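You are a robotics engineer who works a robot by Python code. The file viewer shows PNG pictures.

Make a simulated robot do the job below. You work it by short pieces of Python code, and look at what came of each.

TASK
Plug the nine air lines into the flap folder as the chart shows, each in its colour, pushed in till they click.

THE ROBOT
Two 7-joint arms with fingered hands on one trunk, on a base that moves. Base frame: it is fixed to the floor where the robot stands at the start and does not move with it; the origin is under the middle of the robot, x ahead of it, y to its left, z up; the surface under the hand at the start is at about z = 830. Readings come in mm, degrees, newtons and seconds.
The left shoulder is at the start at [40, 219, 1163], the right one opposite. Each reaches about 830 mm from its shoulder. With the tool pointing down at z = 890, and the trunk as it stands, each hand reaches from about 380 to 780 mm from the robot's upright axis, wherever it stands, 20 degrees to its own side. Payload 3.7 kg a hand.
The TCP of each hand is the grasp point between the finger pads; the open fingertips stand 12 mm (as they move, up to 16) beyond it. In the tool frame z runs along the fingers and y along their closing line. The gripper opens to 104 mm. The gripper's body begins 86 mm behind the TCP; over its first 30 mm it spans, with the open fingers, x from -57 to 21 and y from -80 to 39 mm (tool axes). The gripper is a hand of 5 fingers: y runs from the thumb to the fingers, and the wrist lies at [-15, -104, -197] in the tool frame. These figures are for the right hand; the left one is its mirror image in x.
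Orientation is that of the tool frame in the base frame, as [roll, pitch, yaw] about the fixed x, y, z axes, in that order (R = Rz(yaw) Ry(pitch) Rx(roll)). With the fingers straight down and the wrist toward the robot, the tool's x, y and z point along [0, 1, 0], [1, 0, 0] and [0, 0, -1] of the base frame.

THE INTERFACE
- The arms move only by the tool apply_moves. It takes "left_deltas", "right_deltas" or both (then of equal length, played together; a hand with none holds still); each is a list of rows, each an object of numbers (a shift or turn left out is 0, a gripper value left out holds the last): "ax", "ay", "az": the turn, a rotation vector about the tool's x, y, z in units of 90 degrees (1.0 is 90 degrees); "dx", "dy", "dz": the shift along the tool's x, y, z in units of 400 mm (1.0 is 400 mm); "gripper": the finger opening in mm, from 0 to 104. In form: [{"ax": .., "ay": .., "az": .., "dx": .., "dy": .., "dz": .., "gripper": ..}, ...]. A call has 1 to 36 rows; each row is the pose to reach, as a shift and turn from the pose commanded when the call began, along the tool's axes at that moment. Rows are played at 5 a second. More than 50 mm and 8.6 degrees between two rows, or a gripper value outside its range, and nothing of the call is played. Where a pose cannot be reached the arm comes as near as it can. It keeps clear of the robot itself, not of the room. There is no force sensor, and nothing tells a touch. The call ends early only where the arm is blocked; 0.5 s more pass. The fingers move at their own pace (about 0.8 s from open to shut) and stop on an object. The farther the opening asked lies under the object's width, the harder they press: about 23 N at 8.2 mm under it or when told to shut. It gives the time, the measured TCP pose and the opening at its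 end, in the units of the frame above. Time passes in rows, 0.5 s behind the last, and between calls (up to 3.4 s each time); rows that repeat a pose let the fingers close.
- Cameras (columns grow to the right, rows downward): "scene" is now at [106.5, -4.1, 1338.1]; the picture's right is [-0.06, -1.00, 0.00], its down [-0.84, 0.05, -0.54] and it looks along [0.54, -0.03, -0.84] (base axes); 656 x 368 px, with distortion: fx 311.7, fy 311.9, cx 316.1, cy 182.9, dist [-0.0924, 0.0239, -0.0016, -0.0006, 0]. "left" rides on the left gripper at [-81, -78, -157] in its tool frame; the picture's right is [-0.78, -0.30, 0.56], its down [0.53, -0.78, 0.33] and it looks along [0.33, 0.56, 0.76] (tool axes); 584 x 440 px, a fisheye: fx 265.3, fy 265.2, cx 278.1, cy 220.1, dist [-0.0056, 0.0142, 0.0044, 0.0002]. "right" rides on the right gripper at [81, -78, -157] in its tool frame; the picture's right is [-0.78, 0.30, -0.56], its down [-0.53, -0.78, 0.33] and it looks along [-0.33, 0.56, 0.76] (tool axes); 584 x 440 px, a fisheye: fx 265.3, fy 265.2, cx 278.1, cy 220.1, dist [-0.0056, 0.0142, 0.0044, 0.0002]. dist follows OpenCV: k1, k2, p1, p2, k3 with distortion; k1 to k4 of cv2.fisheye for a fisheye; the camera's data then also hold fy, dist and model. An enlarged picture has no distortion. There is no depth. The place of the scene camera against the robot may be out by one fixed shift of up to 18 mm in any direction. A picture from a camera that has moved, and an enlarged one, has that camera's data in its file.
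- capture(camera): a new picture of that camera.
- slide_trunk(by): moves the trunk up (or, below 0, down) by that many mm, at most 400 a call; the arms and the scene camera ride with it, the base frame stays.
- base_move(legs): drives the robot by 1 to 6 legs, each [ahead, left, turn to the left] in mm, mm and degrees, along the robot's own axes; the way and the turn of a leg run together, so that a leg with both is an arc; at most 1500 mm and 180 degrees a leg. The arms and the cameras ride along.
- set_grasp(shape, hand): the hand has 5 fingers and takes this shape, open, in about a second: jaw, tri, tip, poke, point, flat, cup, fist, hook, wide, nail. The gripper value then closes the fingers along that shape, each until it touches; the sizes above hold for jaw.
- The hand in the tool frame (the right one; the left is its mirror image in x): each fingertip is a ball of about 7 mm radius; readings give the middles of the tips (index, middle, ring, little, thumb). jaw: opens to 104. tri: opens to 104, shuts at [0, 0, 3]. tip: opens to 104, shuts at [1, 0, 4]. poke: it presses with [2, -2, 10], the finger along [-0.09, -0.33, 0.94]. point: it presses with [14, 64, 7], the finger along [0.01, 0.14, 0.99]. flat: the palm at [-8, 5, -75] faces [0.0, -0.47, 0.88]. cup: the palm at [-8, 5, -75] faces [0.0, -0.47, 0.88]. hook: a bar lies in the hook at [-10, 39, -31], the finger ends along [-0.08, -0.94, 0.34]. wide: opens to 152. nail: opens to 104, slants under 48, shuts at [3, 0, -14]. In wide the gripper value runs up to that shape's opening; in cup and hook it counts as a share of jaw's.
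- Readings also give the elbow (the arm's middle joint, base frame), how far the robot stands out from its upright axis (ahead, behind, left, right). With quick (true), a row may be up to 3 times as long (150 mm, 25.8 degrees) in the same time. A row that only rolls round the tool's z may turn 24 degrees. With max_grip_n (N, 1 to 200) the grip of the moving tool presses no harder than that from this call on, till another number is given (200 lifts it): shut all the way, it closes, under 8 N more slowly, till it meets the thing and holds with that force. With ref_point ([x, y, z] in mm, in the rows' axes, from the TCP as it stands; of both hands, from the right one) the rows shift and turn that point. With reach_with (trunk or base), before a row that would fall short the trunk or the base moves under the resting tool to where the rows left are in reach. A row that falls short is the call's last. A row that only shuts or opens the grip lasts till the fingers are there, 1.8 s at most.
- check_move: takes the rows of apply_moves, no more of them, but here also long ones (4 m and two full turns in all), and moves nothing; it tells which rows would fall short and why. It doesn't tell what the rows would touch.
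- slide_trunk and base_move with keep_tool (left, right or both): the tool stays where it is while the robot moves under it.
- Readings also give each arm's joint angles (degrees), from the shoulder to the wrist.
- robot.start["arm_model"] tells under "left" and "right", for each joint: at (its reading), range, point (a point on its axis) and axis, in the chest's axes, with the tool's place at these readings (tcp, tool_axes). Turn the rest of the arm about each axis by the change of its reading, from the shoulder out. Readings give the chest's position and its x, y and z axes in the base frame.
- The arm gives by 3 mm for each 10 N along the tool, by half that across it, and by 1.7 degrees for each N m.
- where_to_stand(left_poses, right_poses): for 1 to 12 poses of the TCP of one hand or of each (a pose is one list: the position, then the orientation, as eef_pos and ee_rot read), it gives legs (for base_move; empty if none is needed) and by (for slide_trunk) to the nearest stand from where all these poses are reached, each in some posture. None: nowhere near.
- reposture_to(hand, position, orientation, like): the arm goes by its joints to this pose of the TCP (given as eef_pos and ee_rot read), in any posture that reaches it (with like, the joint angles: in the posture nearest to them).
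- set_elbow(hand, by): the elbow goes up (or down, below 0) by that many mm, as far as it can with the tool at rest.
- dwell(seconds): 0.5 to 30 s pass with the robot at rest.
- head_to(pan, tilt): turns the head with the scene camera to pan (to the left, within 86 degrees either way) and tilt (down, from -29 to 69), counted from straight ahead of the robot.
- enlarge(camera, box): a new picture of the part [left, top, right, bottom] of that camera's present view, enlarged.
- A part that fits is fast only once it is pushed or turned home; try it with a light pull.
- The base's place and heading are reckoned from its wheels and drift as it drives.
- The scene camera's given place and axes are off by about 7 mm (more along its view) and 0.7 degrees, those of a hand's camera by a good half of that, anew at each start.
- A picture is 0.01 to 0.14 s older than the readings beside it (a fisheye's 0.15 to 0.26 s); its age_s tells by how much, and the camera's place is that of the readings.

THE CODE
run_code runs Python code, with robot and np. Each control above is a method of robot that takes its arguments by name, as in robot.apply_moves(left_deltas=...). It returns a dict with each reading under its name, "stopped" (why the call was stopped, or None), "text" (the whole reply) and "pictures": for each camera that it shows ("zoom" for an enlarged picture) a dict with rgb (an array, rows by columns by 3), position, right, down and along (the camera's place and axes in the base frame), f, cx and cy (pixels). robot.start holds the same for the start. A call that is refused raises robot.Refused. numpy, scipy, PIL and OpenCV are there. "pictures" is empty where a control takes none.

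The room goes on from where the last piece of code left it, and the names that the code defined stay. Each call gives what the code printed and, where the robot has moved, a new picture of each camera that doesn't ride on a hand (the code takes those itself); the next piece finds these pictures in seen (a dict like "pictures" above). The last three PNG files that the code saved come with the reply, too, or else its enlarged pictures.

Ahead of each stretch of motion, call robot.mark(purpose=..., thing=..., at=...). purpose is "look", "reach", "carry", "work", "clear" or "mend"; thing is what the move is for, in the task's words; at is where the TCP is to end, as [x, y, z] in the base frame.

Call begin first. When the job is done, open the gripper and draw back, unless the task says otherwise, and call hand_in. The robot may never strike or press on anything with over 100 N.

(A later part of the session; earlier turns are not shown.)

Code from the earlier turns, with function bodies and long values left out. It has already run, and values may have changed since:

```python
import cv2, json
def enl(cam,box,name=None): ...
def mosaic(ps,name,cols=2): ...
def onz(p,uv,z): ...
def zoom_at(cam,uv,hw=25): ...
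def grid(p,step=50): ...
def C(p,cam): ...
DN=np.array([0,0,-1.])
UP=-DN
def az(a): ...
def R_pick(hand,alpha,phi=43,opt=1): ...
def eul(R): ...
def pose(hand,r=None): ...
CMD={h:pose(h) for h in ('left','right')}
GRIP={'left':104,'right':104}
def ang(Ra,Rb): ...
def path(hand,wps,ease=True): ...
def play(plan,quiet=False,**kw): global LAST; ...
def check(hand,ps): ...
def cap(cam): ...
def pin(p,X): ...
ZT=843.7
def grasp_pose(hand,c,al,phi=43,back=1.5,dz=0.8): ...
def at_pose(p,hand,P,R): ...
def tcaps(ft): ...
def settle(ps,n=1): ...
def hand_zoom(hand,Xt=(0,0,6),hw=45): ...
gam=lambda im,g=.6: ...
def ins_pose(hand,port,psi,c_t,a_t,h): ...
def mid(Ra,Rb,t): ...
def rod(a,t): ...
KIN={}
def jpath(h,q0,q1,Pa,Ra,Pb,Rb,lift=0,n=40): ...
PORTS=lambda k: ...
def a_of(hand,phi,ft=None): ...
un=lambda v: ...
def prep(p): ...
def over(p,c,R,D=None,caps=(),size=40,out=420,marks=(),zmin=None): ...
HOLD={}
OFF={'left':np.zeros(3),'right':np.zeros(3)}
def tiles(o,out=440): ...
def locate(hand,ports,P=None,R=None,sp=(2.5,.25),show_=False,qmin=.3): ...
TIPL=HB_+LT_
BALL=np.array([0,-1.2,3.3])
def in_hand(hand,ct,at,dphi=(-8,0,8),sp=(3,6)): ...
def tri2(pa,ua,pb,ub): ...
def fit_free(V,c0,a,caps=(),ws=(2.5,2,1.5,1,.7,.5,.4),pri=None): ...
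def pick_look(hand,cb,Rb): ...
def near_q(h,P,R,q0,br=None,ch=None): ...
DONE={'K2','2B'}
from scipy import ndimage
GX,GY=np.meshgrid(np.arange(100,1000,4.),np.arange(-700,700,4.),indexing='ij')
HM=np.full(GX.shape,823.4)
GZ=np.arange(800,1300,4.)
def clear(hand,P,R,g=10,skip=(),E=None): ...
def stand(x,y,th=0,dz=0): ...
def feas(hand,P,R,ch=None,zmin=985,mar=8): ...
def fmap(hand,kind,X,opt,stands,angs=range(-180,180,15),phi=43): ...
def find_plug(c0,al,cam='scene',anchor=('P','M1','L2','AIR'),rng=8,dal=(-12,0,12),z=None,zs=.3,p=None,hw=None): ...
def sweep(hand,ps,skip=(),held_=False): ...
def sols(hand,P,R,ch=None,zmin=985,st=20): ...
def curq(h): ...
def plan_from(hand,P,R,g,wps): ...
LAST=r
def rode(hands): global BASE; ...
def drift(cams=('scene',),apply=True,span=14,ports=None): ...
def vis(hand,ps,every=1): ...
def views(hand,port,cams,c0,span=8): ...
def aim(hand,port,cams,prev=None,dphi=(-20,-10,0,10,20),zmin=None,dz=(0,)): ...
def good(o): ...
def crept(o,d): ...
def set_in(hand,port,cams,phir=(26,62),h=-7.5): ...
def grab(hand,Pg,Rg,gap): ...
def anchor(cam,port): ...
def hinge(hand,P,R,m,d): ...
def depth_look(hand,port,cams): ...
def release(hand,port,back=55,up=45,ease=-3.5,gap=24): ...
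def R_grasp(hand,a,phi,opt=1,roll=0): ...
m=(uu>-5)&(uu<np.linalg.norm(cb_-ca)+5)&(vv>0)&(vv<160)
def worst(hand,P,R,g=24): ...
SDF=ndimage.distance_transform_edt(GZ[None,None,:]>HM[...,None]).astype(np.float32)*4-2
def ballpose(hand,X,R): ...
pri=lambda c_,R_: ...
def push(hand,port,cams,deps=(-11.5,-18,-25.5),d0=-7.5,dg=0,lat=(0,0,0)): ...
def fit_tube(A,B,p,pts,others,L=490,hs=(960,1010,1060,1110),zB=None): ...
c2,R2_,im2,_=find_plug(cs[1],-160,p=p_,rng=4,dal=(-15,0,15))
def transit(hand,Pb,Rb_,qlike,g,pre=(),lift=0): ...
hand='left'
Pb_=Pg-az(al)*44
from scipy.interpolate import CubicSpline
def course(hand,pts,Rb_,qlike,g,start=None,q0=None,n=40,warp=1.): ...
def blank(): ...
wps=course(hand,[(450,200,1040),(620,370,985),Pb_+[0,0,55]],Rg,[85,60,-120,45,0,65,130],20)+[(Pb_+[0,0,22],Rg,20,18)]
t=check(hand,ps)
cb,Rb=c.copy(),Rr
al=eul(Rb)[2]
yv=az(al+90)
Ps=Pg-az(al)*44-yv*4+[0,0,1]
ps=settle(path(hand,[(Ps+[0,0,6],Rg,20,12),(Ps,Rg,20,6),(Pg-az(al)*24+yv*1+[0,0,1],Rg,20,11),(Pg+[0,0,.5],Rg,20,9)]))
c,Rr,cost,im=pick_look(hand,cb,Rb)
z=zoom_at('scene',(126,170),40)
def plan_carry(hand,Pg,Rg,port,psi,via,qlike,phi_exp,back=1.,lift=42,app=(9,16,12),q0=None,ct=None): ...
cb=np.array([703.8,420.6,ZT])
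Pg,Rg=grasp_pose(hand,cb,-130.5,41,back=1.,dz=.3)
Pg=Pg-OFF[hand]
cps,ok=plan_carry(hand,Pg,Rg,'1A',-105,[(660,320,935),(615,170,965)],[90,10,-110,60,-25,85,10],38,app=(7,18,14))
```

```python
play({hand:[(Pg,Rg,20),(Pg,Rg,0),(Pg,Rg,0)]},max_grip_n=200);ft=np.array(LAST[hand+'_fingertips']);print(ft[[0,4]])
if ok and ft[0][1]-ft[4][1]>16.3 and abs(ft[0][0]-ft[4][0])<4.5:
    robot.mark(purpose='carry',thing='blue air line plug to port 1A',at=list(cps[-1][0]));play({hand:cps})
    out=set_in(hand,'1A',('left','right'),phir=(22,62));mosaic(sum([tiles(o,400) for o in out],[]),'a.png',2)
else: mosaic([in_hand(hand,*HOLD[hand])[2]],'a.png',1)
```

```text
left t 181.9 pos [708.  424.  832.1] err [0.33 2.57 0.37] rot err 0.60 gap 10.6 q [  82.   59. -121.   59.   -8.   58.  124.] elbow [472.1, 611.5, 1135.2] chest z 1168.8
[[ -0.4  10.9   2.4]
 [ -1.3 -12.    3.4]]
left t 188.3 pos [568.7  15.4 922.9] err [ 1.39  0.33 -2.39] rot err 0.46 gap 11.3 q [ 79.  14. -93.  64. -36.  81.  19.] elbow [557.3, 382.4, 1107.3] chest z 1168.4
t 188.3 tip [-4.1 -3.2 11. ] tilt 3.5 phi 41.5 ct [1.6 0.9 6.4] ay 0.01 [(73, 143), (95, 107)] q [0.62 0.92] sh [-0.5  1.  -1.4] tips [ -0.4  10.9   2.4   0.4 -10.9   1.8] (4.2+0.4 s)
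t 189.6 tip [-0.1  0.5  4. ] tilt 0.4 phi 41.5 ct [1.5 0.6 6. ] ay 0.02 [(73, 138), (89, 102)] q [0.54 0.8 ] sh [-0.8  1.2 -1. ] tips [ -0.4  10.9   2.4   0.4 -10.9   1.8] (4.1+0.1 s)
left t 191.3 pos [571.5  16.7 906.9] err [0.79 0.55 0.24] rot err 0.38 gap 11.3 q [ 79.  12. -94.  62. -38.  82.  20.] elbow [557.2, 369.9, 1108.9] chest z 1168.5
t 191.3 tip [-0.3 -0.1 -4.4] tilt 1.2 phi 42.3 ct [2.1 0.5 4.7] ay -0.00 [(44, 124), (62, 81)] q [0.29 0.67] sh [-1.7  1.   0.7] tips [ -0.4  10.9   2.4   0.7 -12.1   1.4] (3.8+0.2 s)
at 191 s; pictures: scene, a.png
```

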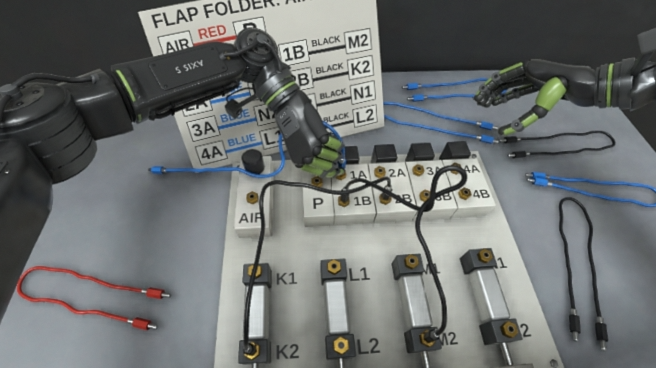

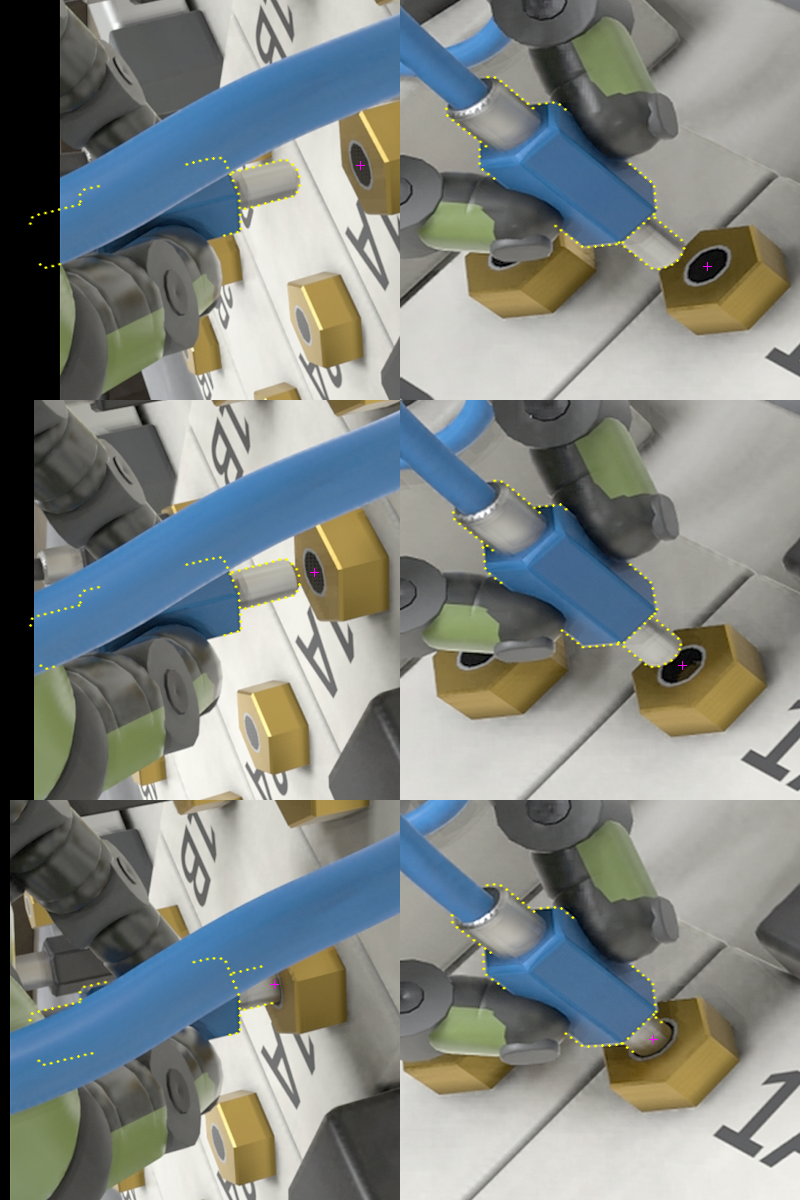

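```python
s=C(cap('scene'),'scene');print(onz(s,np.array([[146,148],[338,138],[192,168],[384,128.]]),824).round())
a=enl('scene',[130,0,430,200]);b=enl('right',[60,40,300,280]);l=cap('left');mosaic([grid(dict(rgb=gam(x['rgb'],.8))) for x in(a,b,l)],'a.png')
```

```text
[[ 782.  388.  824.]
 [ 694.  -25.  824.]
 [ 698.  290.  824.]
 [ 695. -134.  824.]]
at 195 s; pictures: a.png
```

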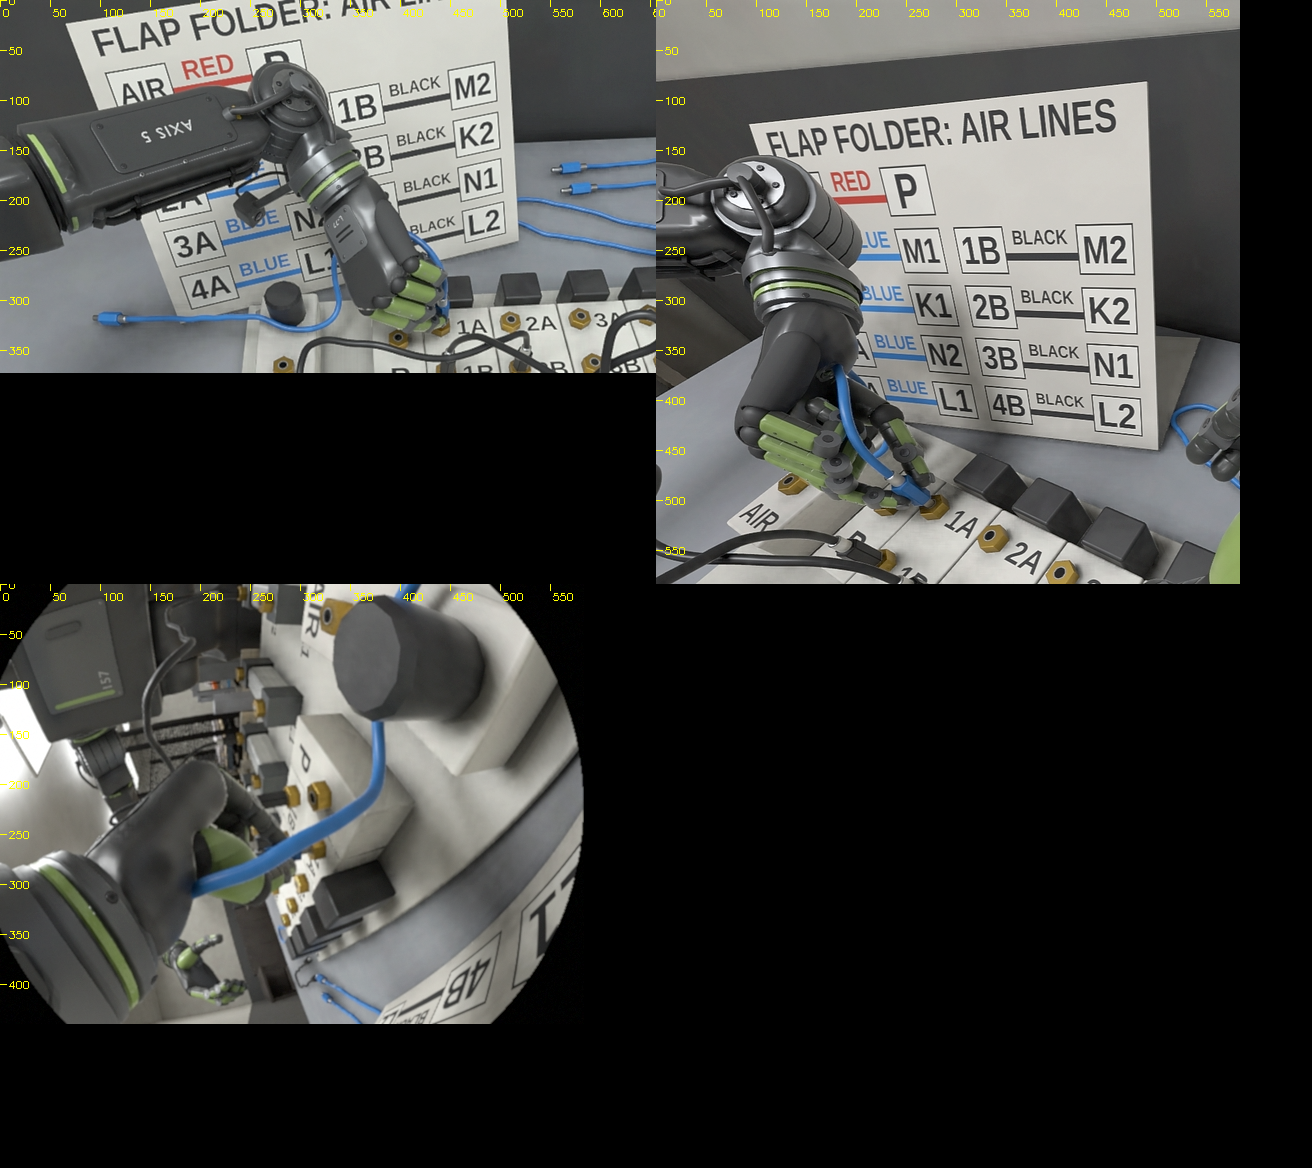

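```python
o=push(hand,'1A',('left','right'),deps=(-11.5,-18,-24,-27));mosaic(tiles(o,480),'a.png')
```

```text
left t 195.8 pos [571.9  18.3 895.2] err [1.19 2.15 8.04] rot err 0.39 gap 9.6 q [ 78.  12. -94.  60. -38.  82.  18.] elbow [554.5, 368.8, 1098.9] chest z 1167.5
depth -9.2 axis [ 0.08 -0.01 -1.  ] [(57, 78)] q [0.07 0.53] tips [-1.2 10.1  2.3  6.3 -8.8  0.8] along [np.float64(15.8), np.float64(10.5)] phi 41
at 196 s; pictures: scene, a.png
```

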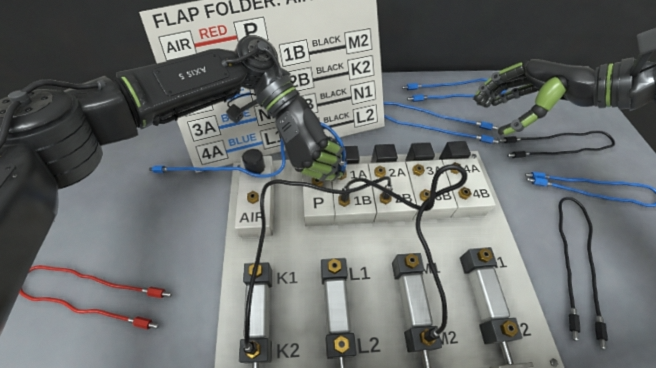

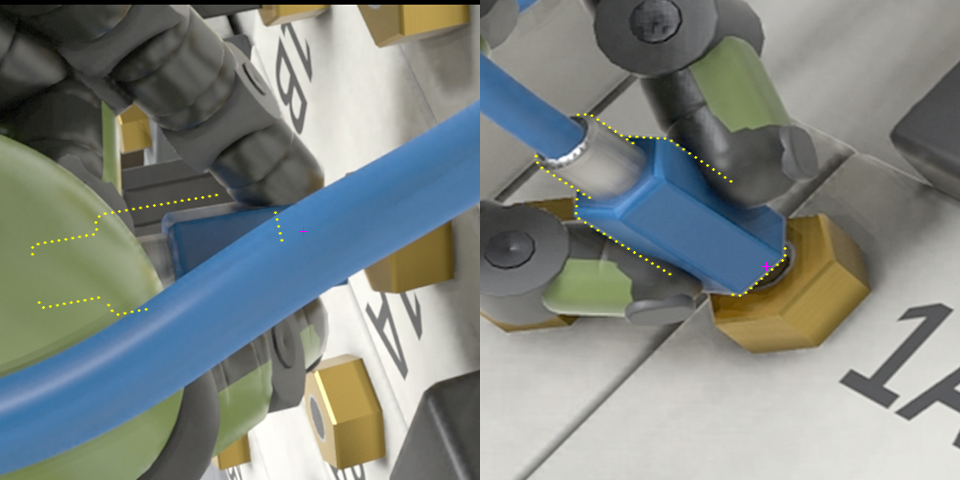

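```python
P,R=CMD[hand];m_=np.array(LAST[hand+'_fingertips'])[[0,4]].mean(0);f_=un(R[:,2]*[1,1,0])
def lean(P,R,m,deg,hand):
    """roll the hand about its heading so that the thumb sinks"""
    f=un(R[:,2]*[1,1,0]);Q=rod(f,np.radians(deg))
    if (Q@-R[:,1])[2]>(-R[:,1])[2]: Q=Q.T
    return P+R@m-Q@R@m,Q@R
P2,R2=lean(P,R,m_,5,hand);P2=P2-R[:,1]*1.5
play({hand:[(P2,R2,0),(P2-[0,0,2],R2,0)]});o=depth_look(hand,'1A',('right',));mosaic(tiles(o,480),'a.png')
```

```text
left t 196.4 pos [572.6  18.7 890.6] err [0.52 2.92 5.48] rot err 0.33 gap 9.5 q [ 76.   9. -94.  54. -36.  87.  18.] elbow [552.1, 357.6, 1095.3] chest z 1167.9
depth -10.9 axis [ 0.03 -0.05 -1.  ] [(58, 78)] q [0.52] tips [-1.2 10.1  2.3  7.7 -9.2  0.9] along [np.float64(15.4), np.float64(10.5)] phi 44
at 196 s; pictures: scene, a.png
```

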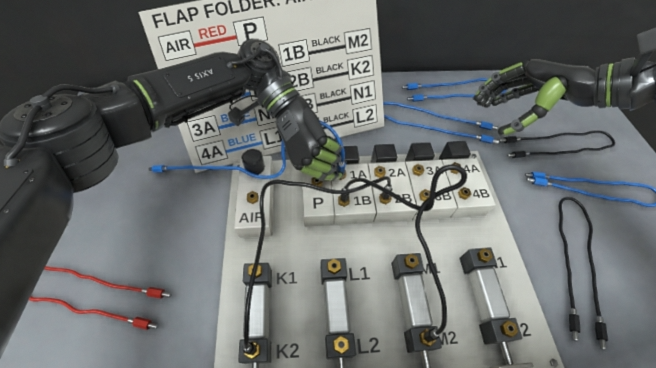

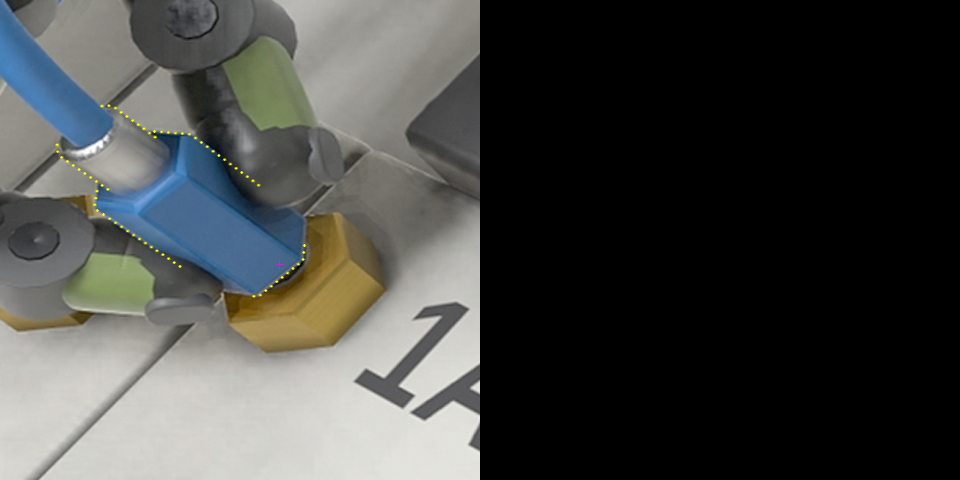

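```python
def shoulder(hand,port,depth,R,sh,relief,cams,dn=17.5):
    P,R0_=CMD[hand];Pn=PORTS(port)+[0,0,TIPL+depth+18.5]-R@BALL-OFF[hand]-np.r_[sh[:2],0];P1=P+[0,0,relief]
    robot.mark(purpose='work',thing=f'air line plug into port {port}',at=list(Pn-[0,0,9]))
    ps=[(P1,R0_,22.),(P1,R0_,22.),(P1*.3+Pn*.7,R,22.),(Pn,R,22.),(Pn,R,22.),(Pn,R,0),(Pn,R,0)]+[(Pn-[0,0,d],R,0) for d in(5,11,dn)]
    play({hand:ps},max_grip_n=19);return depth_look(hand,port,cams)
o=shoulder(hand,'1A',-10.5,R,np.array([-1.2,1.1,0]),6,('right',));mosaic(tiles(o,480),'a.png')
```

```text
left t 199.6 pos [567.1  11.1 912.9] err [-1.35 -2.75  9.97] rot err 0.51 gap 0.3 q [ 80.  12. -95.  63. -36.  81.  20.] elbow [558.3, 370.6, 1109.5] chest z 1164.7
depth -3.6 axis [-0.   -0.11 -0.99] [(26, 59)] q [0.47] tips [-1.5  4.4  5.   2.5 -9.9  3.1] along [np.float64(8.3), np.float64(4.4)] phi 48
at 200 s; pictures: scene, a.png
```

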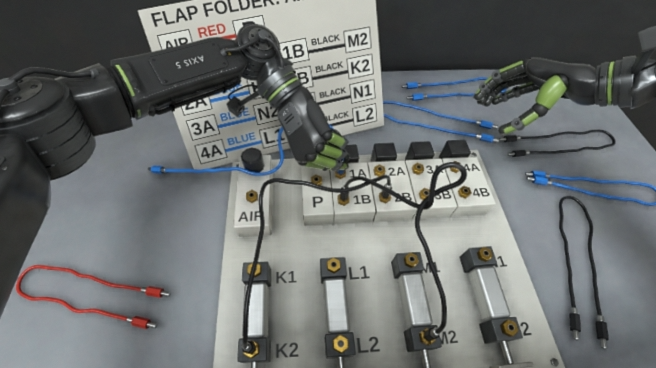

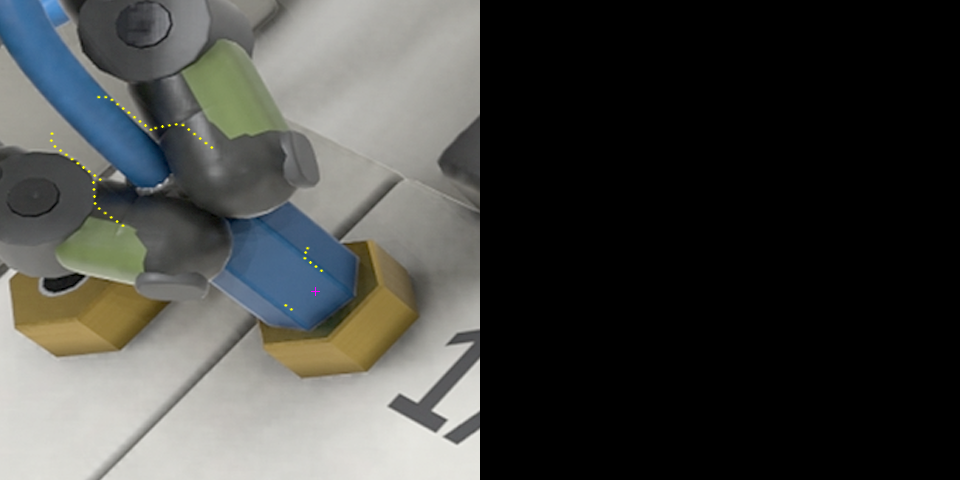

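```python
P,R=CMD[hand];play({hand:[(P+[0,0,7],R,0),(P+[0,0,14],R,0),(P+[0,0,15],R,24.),(P+[0,0,15],R,24.)]})
o=depth_look(hand,'1A',('left','right','scene'));mosaic(tiles(o,440),'a.png',3)
```

```text
left t 204.6 pos [568.5  13.6 916. ] err [ 0.05 -0.25 -1.93] rot err 0.51 gap 24.8 q [ 81.  12. -95.  64. -36.  81.  21.] elbow [559.3, 371.2, 1113.6] chest z 1165.2
depth -13.6 axis [ 0.01  0.01 -1.  ] [(88, 100)] q [0.24 0.47 0.18] tips [  0.4  19.4   4.   -0.2 -21.2   3. ] along [np.float64(-18.8), np.float64(-19.2)] phi 41
at 205 s; pictures: scene, a.png
```

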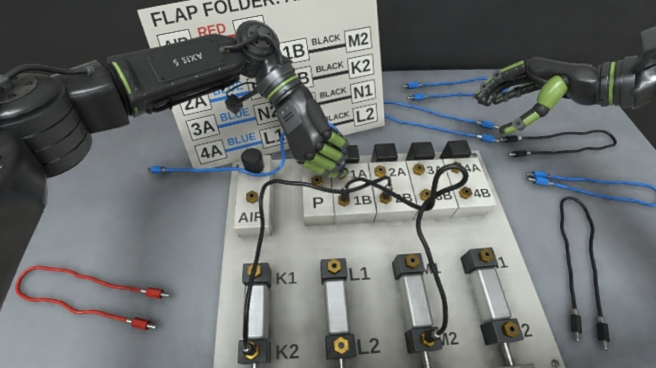

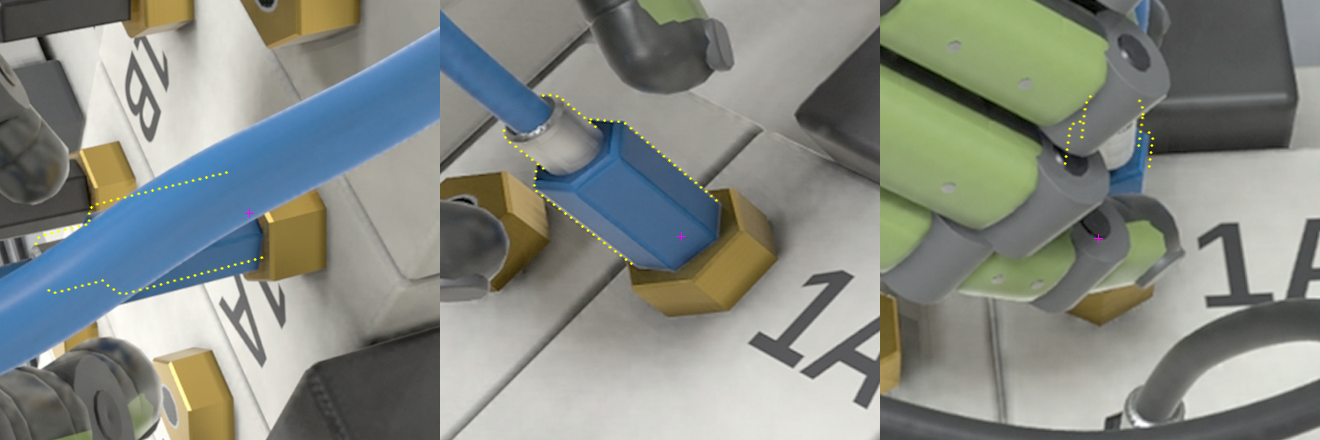

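```python
DONE.add('1A')
a=enl('scene',[330,0,500,160]);b=enl('right',[200,80,330,260]);l=enl('left',[280,280,520,440])
pa=prep(C(a,'scene'));pb=prep(C(b,'right'))
mosaic([grid(dict(rgb=gam(x['rgb'],.9))) for x in(a,b)],'a.png')
```

```text
at 205 s; pictures: a.png
```

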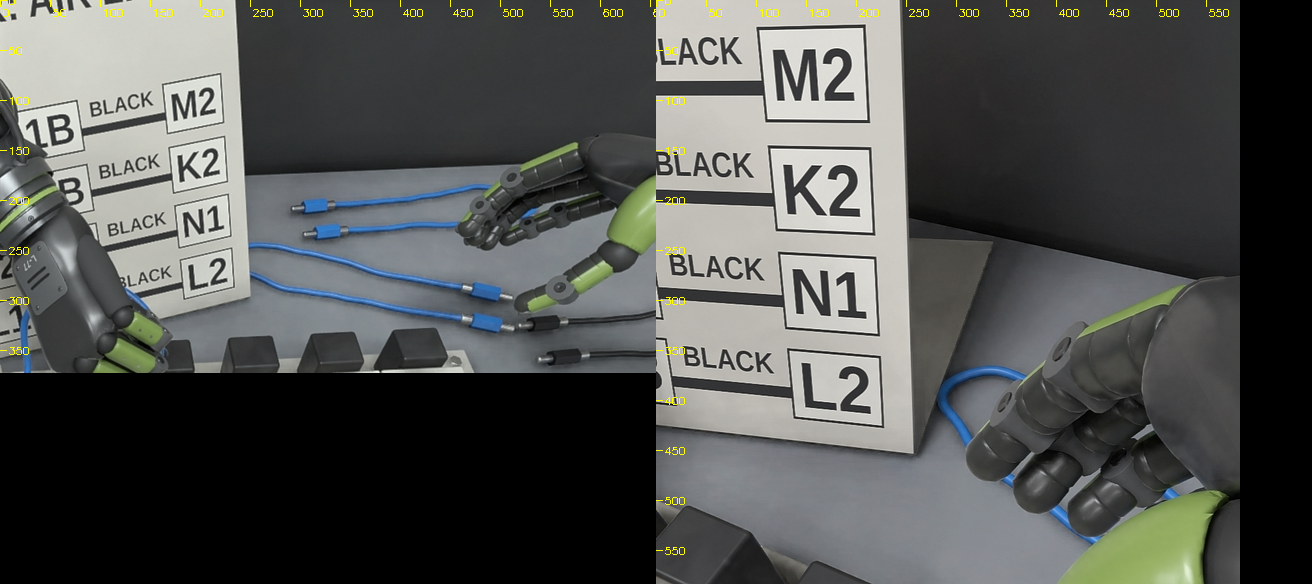

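```python
Q=np.array([tri2(pa,np.array(u,float),pb,np.array(v,float)-[656,0]) for u,v in (((249,297),(913,453)),((219,75),(863,26)),((232,251),(880,357)),((163,85),(757,28)))])
print('foot rear corner',onz(pb,np.array([992-656,242.]),825).round())
cr=np.array([695.,-134,824]);cl=np.array([698.,290,824]);w_=un(cl-cr);bk=np.cross(w_,UP);up_=bk*np.sin(np.radians(30))+UP*np.cos(np.radians(30));nb=np.cross(w_,up_);print(nb,(Q-cr)@nb,(Q-cr)@w_)
cr0=np.array([694.,-25,824]);cl0=np.array([782.,388,824]);Qz=rod(UP,np.arctan2(*(cl0-cr0)[1::-1])-np.arctan2(*(cl-cr)[1::-1]))
hand='right';CMD[hand]=pose(hand);CMD[hand]=(CMD[hand][0]+[2.1,1.3,-.8],R_pick('right',88));Pt,Rt=locate('right',['2A','3A','4A','3B','4B','N1','M1','P','K1'],sp=(4,.4));print(Pt-CMD[hand][0],ang(Rt,CMD[hand][1]))
for dn in(20,35):
    z_=w_*np.cos(np.radians(dn))-up_*np.sin(np.radians(dn));Rc=np.array([np.cross(nb,z_),nb,z_]).T;Pc=cr+up_*85+w_*20+nb*2
    print(dn,Pc.round(),(Pc+Rc@KIN[hand]['wt']).round(),'little',(Pc+Rc@[-43,20,-19]).round(),'knuckle',(Pc+Rc@[-58,40,-90]).round(),'turn',ang(Rc,CMD[hand][1]))
    Pe=Qz@(Pc-cr)+cr0;Re=Qz@Rc
    ps=path(hand,[(Pc-z_*60,Rc,50),(Pc,Rc,50),(Pe,Re,0)]);print(check(hand,ps),Pe.round());sweep(hand,ps)
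blank()
```

```text
[ 698.81 -133.7   828.28] [2. 2.]
[ 799.08 -112.66 1006.95] [1.6 1.6]
[ 722.37 -116.62  874.61] [3. 3.]
[ 796.18  -60.64 1007.69] [1.4 1.4]
foot rear corner [ 894. -125.  825.]
[ 0.87 -0.01 -0.5 ] [ 1.16 -1.47 -1.71 -4.67] [ 0.33 22.07 17.57 74.08]
hand pose from ['2A', '3A', '4A', '3B', '4B', 'N1', 'M1', 'P', 'K1'] [-5.15 -0.25 -0.42  0.02 -0.32 -0.17] max res 0.5
[-5.15 -0.25 -0.42] 0.3600848932991061
20 [ 739. -114.  897.] [ 674. -304.  995.] little [ 740. -147.  857.] knuckle [ 761. -219.  856.] turn 39.9012408369483
right hand would fall short: row 5, 6 (row 5: the arm is stretched; short by 12.0 mm and 2.0 degrees; another posture of the arm reaches the last pose; with reach_with the robot looks for a place from which the rows are in reach)
right  [741. -15. 897.]
hard  89 78 75 75 53 37 28 19 -11
plugs 99 99 99 99 99 99 99 99 99
arch  99 99 99 99 99 99 99 99 99
tips  99 99 99 99 99 99 99 99 99
35 [ 739. -114.  897.] [ 698. -284. 1036.] little [ 744. -155.  866.] knuckle [ 775. -222.  880.] turn 32.14264491587164
right hand would fall short: row 5, 6 (row 5: the arm is stretched; short by 15.0 mm and 2.0 degrees; another posture of the arm reaches the last pose; with reach_with the robot looks for a place from which the rows are in reach)
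right  [741. -15. 897.]
hard  92 84 85 96 79 59 45 16 -11
plugs 99 99 99 99 99 99 99 99 99
arch  99 99 99 99 99 99 99 99 99
tips  99 99 99 99 99 99 99 99 99
at 205 s; pictures: scene, a.png
```

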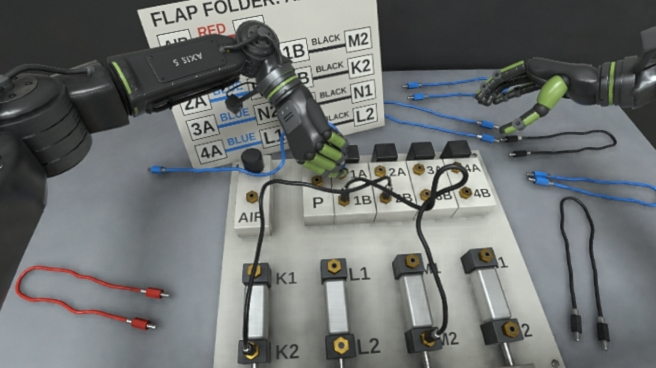

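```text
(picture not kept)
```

```python
CMD['right']=(Pt,Rt);OFF['right']=np.zeros(3);best=[]
for dn in(15,25):
  for yw in(0,8,15):
    for rl in(0,-12):
      z_=w_*np.cos(np.radians(dn))-up_*np.sin(np.radians(dn));Rc=np.array([np.cross(nb,z_),nb,z_]).T;Rc=Rc@rod(np.array([1.,0,0]),np.radians(-yw));Rc=Rc@rod(UP,np.radians(rl));Pc=cr+up_*80+w_*20+nb*2
      Pp=Pc-w_*50;W=Pp+Rc@KIN[hand]['wt'];Pe=Qz@(Pc-cr)+cr0
      t=check(hand,path(hand,[(Pp,Rc,50),(Pc,Rc,50),(Pe,Qz@Rc,0)]))
      print(dn,yw,rl,W.round(),'knuckle z',(Pc+Rc@[-58,40,-90])[2].round(),'z.nb %.2f'%(Rc[:,2]@nb),t[:50].replace('\n',' '),worst(hand,Pp,Rc,50)[0])
blank()
```

```text
15 0 0 [ 663. -358.  976.] knuckle z 844.0 z.nb 0.00 right hand would fall short: row 6 (row 6: joint 4 ([-46.0, 30.0, -60.0], 19)
15 0 -12 [ 657. -364.  956.] knuckle z 846.0 z.nb 0.00 right hand would fall short: row 5, 6 (row 5: the  ([-46.0, 30.0, -60.0], 20)
15 8 0 [ 638. -342.  986.] knuckle z 851.0 z.nb 0.14 every row is in reach right  ([-46.0, 30.0, -60.0], 24)
15 8 -12 [ 632. -348.  965.] knuckle z 854.0 z.nb 0.14 every row is in reach right  ([-46.0, 30.0, -60.0], 26)
15 15 0 [ 618. -325.  992.] knuckle z 858.0 z.nb 0.26 every row is in reach right  ([-46.0, 30.0, -60.0], 28)
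15 15 -12 [ 612. -332.  972.] knuckle z 861.0 z.nb 0.26 every row is in reach right  ([-46.0, 30.0, -60.0], 31)
25 0 0 [ 680. -349. 1005.] knuckle z 860.0 z.nb 0.00 right hand would fall short: row 5, 6 (row 5: the  ([-46.0, 30.0, -60.0], 30)
25 0 -12 [ 675. -358.  985.] knuckle z 862.0 z.nb 0.00 right hand would fall short: row 5, 6 (row 5: the  ([-46.0, 30.0, -60.0], 31)
25 8 0 [ 653. -334. 1012.] knuckle z 868.0 z.nb 0.14 every row is in reach right  ([-46.0, 30.0, -60.0], 35)
25 8 -12 [ 648. -344.  993.] knuckle z 870.0 z.nb 0.14 every row is in reach right  ([-46.0, 30.0, -60.0], 37)
25 15 0 [ 632. -318. 1016.] knuckle z 875.0 z.nb 0.26 every row is in reach right  ([-46.0, 30.0, -60.0], 40)
25 15 -12 [ 627. -328.  997.] knuckle z 878.0 z.nb 0.26 every row is in reach right  ([-46.0, 30.0, -60.0], 42)
at 205 s; pictures: scene, a.png
```

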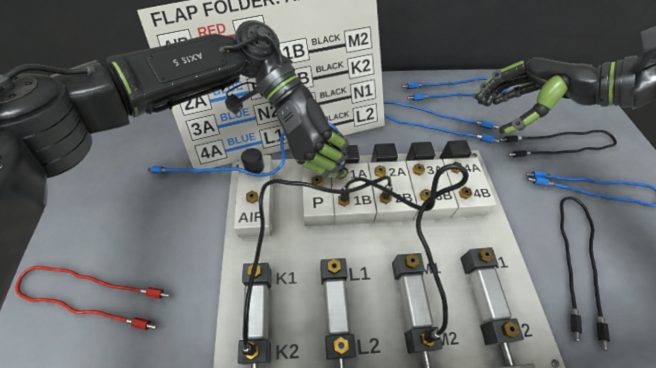

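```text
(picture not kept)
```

```python
dn=20;z_=w_*np.cos(np.radians(dn))-up_*np.sin(np.radians(dn));Rc=np.array([np.cross(nb,z_),nb,z_]).T@rod(np.array([1.,0,0]),np.radians(-10));Pc=cr+up_*80+w_*22+nb*2.5-Rc@BALL
robot.mark(purpose='mend',thing='chart stand, shifted during the last carry',at=list(Pc))
LAST=robot.set_grasp(shape='tip',hand='right');GRIP['right']=104.
pr=settle(path('right',[(Pc-w_*55+[-25,0,20],Rc,50),(Pc-w_*40,Rc,44,20),(Pc,Rc,44,20)]))
P,R=CMD['left'];f_=un(R[:,2]*[1,1,0]);pl=path('left',[(P-f_*25+[0,0,10],R,24,25),(P-f_*115+[-15,0,70],R,24,30)])
t1,t2=check('right',pr),check('left',pl);print(t1,t2);sweep('left',pl)
if 'every row' in t1 and 'every row' in t2:
    play({'left':pl,'right':pr});a=enl('scene',[330,60,470,160]);b=hand_zoom('right',(0,0,0),70);mosaic([gam(a['rgb'],.8),gam(b['rgb'],.8)],'a.png')
```

```text
every row is in reach
right  every row is in reach
left 
hard  42 57 70 69 78
plugs 31 55 80 99 99
arch  29 23 12 16 27
tips  34 49 53 38 31
left t 208.5 pos [583.8 126.1 986.7] err [ 1.56  0.91 -1.23] rot err 0.47 gap 24.2 q [ 88.  31. -92.  79. -34.  88.  24.] elbow [550.1, 480.6, 1151.3] chest z 1165.0
right t 208.5 pos [ 741.9 -116.5  892.3] err [ 3.48 -0.94 -0.45] rot err 0.29 gap 42.2 q [ 64.  37. -70.  50. 125. -53.  24.] elbow [353.3, -262.0, 1058.6] chest z 1165.0
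at 208 s; pictures: scene, a.png
```

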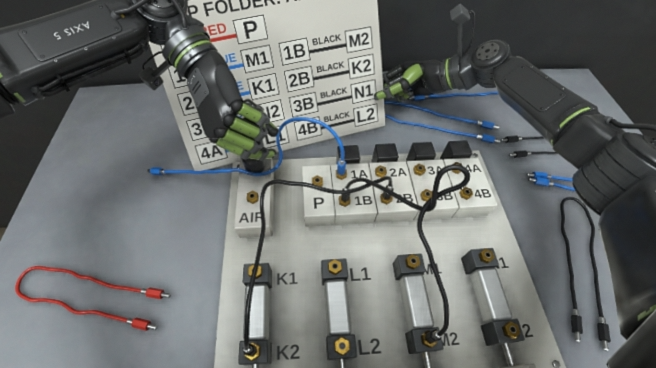

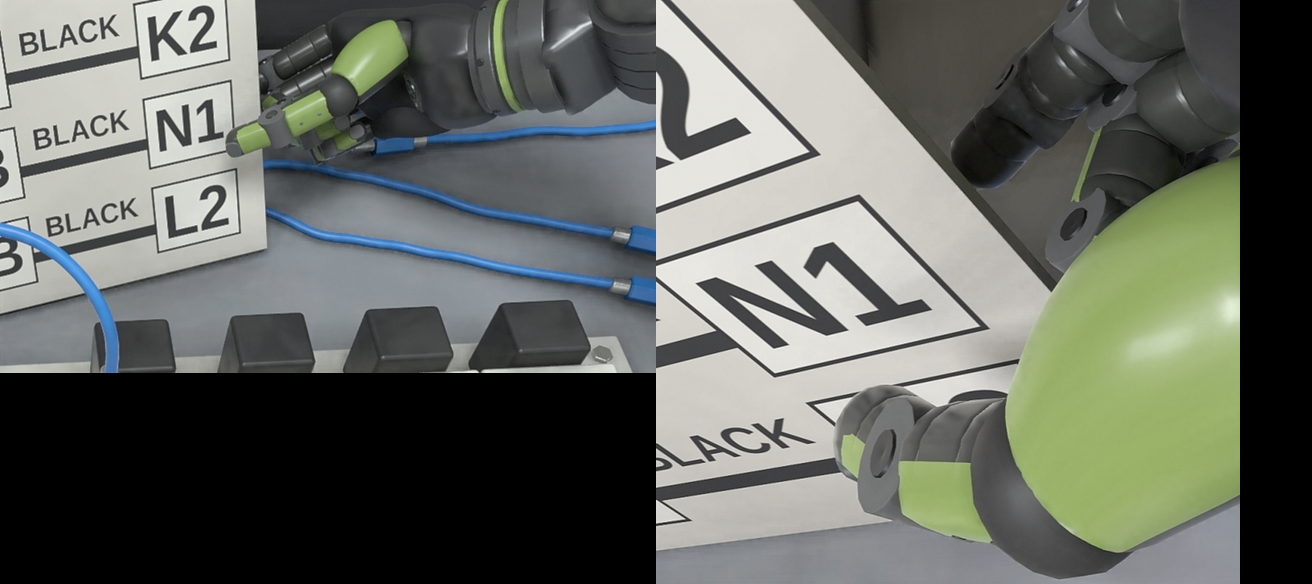

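```python
hand='right';P,R=CMD[hand];Pe=Qz@(P-cr)+cr0;Re=Qz@R
robot.mark(purpose='mend',thing='chart stand, back to its place',at=list(Pe))
ps=[(P,R,0),(P,R,0)]+settle(plan_from(hand,P,R,0,[(P*.6+Pe*.4+[-6,0,0],mid(R,Re,.5),0,15),(Pe,Re,0,15)]))
play({hand:ps},max_grip_n=14)
a=enl('scene',[100,60,400,200]);pa=prep(C(a,'scene'));im=grid(dict(rgb=gam(a['rgb'],.8)))
for X in(cr0,cl0): cv2.drawMarker(im,tuple(int(v) for v in pin(pa,X[None])[0]),(255,0,255),0,14,1)
mosaic([im],'a.png',1)
```

```text
right t 212.6 pos [744.7 -16.6 893.4] err [ 4.46 -0.92  0.65] rot err 0.19 gap 0.0 q [ 71.  40. -90.  77. 105. -22.  66.] elbow [353.0, -273.2, 1082.7] chest z 1166.1
at 213 s; pictures: scene, a.png
```

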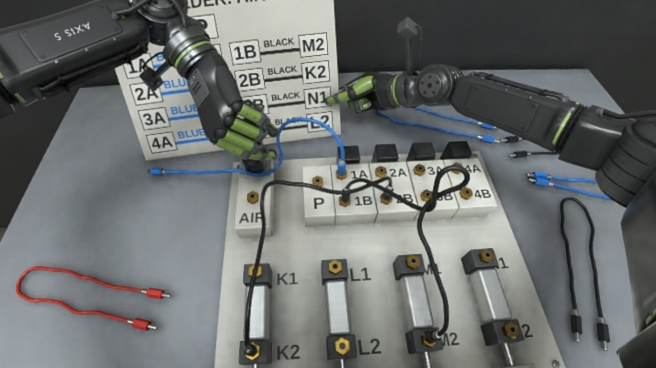

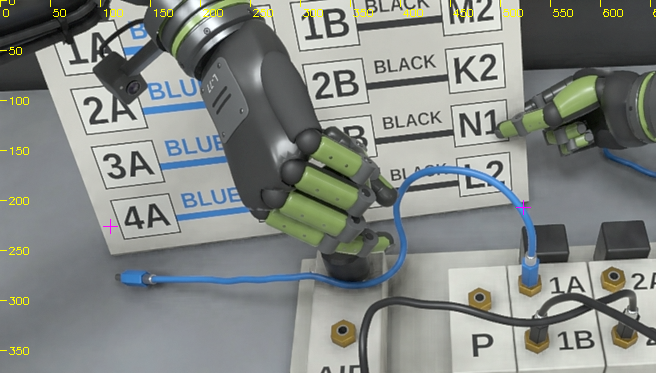

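```python
a=enl('scene',[125,135,225,195]);b=enl('scene',[300,110,380,155]);pa=prep(C(a,'scene'));pb=prep(C(b,'scene'))
s=C(cap('scene'),'scene');c0=onz(s,np.array([157.5,171]),ZT);cb,Rb,im,p_=find_plug(c0,88,anchor=('P','2A','K1','L1','N1'),rng=4)
mosaic([grid(dict(rgb=a['rgb'])),grid(dict(rgb=b['rgb'])),im],'a.png',3)
```

```text
scene tied to ['P', '2A', 'K1', 'L1', 'N1'] [-0.5   0.33 -0.31 -0.06 -0.05  0.01]
plug [703.1 355.5 830.1] az 73.2 pitch -0.3 [(34, 95)]
at 213 s; pictures: a.png
```

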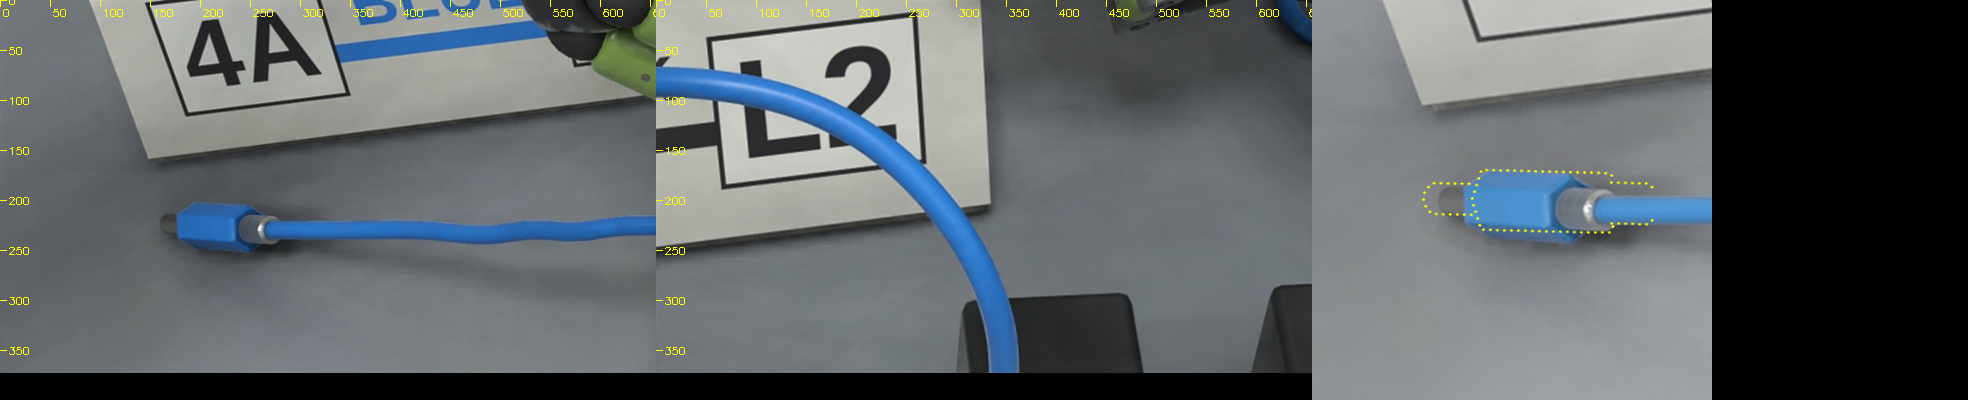

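```python
def find_pitched(p_,cb,als,pits=(8,16,24,32)):
    res=[];pri=lambda c_,R_:np.array([(c_[2]-max(827-TIPL*R_[2,0],830.1-12.9*R_[2,0]))/1.])
    for pit in pits:
      for al in als:
        a_=az(al)*np.cos(np.radians(pit))+DN*np.sin(np.radians(pit));zc=max(827+TIPL*np.sin(np.radians(pit)),830.1+12.9*np.sin(np.radians(pit)));c0=onz(p_,pin(p_,cb[None])[0],zc)
        res.append(fit_free([p_],c0,a_,pri=pri))
    res.sort(key=lambda x:-x[2])
    for c,Rr,s_,cost in res[:3]: print(c.round(1),eul(Rr).round(1),cost)
    return res[0][0],res[0][1],over(p_,res[0][0],res[0][1],out=440,size=40)
cb,Rb,im=find_pitched(p_,onz(pa,np.array([217,226.]),ZT),(45,55,65,75))
cl1=onz(pa,np.array([149,159.]),826);cr1=onz(pb,np.array([990-656,204.]),826);print(cl1,cr1,'centre off',(cl1+cr1-cl0-cr0)/2)
def set_chart(cl,cr):
    global m,SDF
    HM[m]=823.4
    ca,cb_=np.array(cl[:2]),np.array(cr[:2]);e_=un(cb_-ca);n_=np.array([-e_[1],e_[0]]);uu=(GX-ca[0])*e_[0]+(GY-ca[1])*e_[1];vv=(GX-ca[0])*n_[0]+(GY-ca[1])*n_[1]
    m=(uu>-5)&(uu<np.linalg.norm(cb_-ca)+5)&(vv>-2)&(vv<160);HM[m]=np.minimum(828+vv[m]*1.75,1092)
    SDF=ndimage.distance_transform_edt(GZ[None,None,:]>HM[...,None]).astype(np.float32)*4-2
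set_chart(cl1,cr1);hand='left'
for phi,roll in((40,0),(40,-8),(45,0),(45,-8),(45,-15)):
    Rg=R_grasp(hand,Rb[:,0],phi,1,roll);Pg=cb-Rg@BALL;s_=feas(hand,Pg,Rg,mar=3)
    q=min(s_,key=lambda s:np.abs(s[0]-curq(hand)).sum()) if s_ else None
    print(phi,roll,len(s_),np.round(clear(hand,Pg,Rg,24,E=q[1] if q else None)),q[0].round() if q else '',worst(hand,Pg,Rg)[:2],(Pg+Rg@KIN[hand]['wt']).round())
mosaic([im],'a.png',1)
```

```text
[698.3 356.8 835.4] [18.5 18.2 58.1] [(72, 79)]
[698.4 356.8 835.3] [18.4 18.1 58.2] [(72, 79)]
[698.4 356.9 835.3] [18.6 18.1 58.2] [(72, 79)]
[742.57 385.44 826.  ] [699.99 -32.23 826.  ] centre off [-16.72  -4.9    2.  ]
40 0 8 [ 19. 229. 171.   0.] [  87.   21. -117.   63.  -84.  106.   28.] [([-0.0, -29.0, -18.0], 19), ([-0.0, -41.0, -42.0], 20)] [ 739.  227. 1016.]
40 -8 10 [ 19. 235. 172.   0.] [  90.   25. -119.   71.  -82.   98.   35.] [([-1.0, 27.0, -16.0], 18), ([-0.0, -29.0, -18.0], 22)] [ 724.  242. 1028.]
45 0 6 [ 19. 212. 158.   0.] [  86.   20. -117.   63.  -87.  107.   32.] [([-0.0, -29.0, -18.0], 19), ([-0.0, -41.0, -42.0], 21)] [ 731.  214. 1008.]
45 -8 10 [ 18. 218. 159.   0.] [  89.   24. -119.   71.  -85.  100.   39.] [([-1.0, 27.0, -16.0], 18), ([-0.0, -29.0, -18.0], 22)] [ 717.  228. 1020.]
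45 -15 10 [ 15. 224. 153.   0.] [  86.   29. -110.   77.  -93.  100.   45.] [([-1.0, 27.0, -16.0], 14), ([-2.0, 32.0, -25.0], 21)] [ 703.  240. 1029.]
at 213 s; pictures: a.png
```

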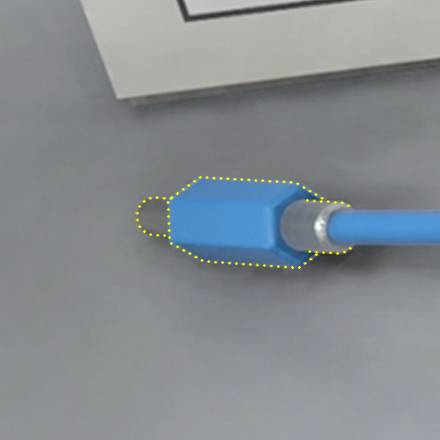

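```python
P,R=CMD['right'];w2=un(cl1-cr1);Ro=R_pick('right',92)
pr=[(P,R,44.),(P,R,44.)]+plan_from('right',P,R,44.,[(P-w2*55+[-8,0,10],R,40,30),(np.array([550,-240,986.]),Ro,26)])
hand='left';Rg=R_grasp(hand,Rb[:,0],44,1,-4);Pg=cb-Rb[:,0]*1.-Rg@BALL-OFF[hand]
wps=course(hand,[(630,250,965),Pg+[-3,-8,55]],Rg,[88,22,-118,66,-85,103,35],24)+[(Pg+[0,0,18],Rg,24,18)]
pl=settle(path(hand,wps));t1,t2=check('right',pr),check('left',pl);print(t1,t2);sweep('left',pl);sweep('right',pr)
if 'every row' in t1 and 'every row' in t2:
    robot.mark(purpose='reach',thing='free plug of the blue air line from 1A',at=list(Pg));play({'left':pl,'right':pr})
    P,R=CMD[hand];P=P+OFF[hand];ft=np.array(LAST[hand+'_fingertips']);caps=[(P+R@a,P+R@b,r_) for a,b,r_ in tcaps(ft)]
    ph=prep(C(at_pose(hand_zoom(hand,R.T@(cb-P),45),hand,P,R),hand));pri=lambda c_,R_:np.array([(c_[2]-cb[2])/1.,(R_[2,0]-Rb[2,0])/.08])
    c,Rr,s_,cost=max([fit_free([ph],cb+az(58)*i+az(148)*j,Rb[:,0],caps,pri=pri) for i in(-3,0,3) for j in(-3,0,3)],key=lambda x:x[2]);print(c,eul(Rr),cost)
    a=enl('scene',[200,100,500,368]);b=enl('right',[0,110,230,340])
    mosaic([grid(dict(rgb=gam(x['rgb'],.75))) for x in(a,b)]+[over(ph,c,Rr,caps=caps,out=440,size=36)],'a.png',3)
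```

```text
q [ 87.  31. -91.  78. -35.  89.  24.] -> [  93.   23. -116.   71.  -82.  109.   36.]
every row is in reach
right  every row is in reach
left 
hard  77 75 76 81 88 96 98 82 65 48 39 30 30
plugs 99 99 99 99 99 99 99 99 99 99 99 99 99
arch  45 65 88 98 99 99 99 99 99 99 99 99 99
tips  45 63 86 99 99 99 99 99 99 99 99 99 99
hard  -11 -11 15 41 59 56 62 73 86 99
plugs 99 99 99 99 99 99 99 99 99 99
arch  99 99 99 99 99 99 99 99 99 99
tips  99 99 99 99 99 99 99 99 99 99
left t 216.1 pos [696.6 356.6 855.9] err [-0.21  1.9   0.55] rot err 0.31 gap 24.5 q [  93.   21. -124.   70.  -80.  101.   35.] elbow [563.9, 424.9, 1172.7] chest z 1168.5
right t 216.1 pos [ 552.2 -240.5  987.3] err [ 2.2 -0.5  1.3] rot err 0.22 gap 25.2 q [ 58.  79. -61.  90. 131. -54.  -6.] elbow [159.2, -352.8, 1136.6] chest z 1168.5
[703.09 356.84 834.03] [20.37 18.71 59.22] [(118, 172)]
at 216 s; pictures: scene, a.png
```

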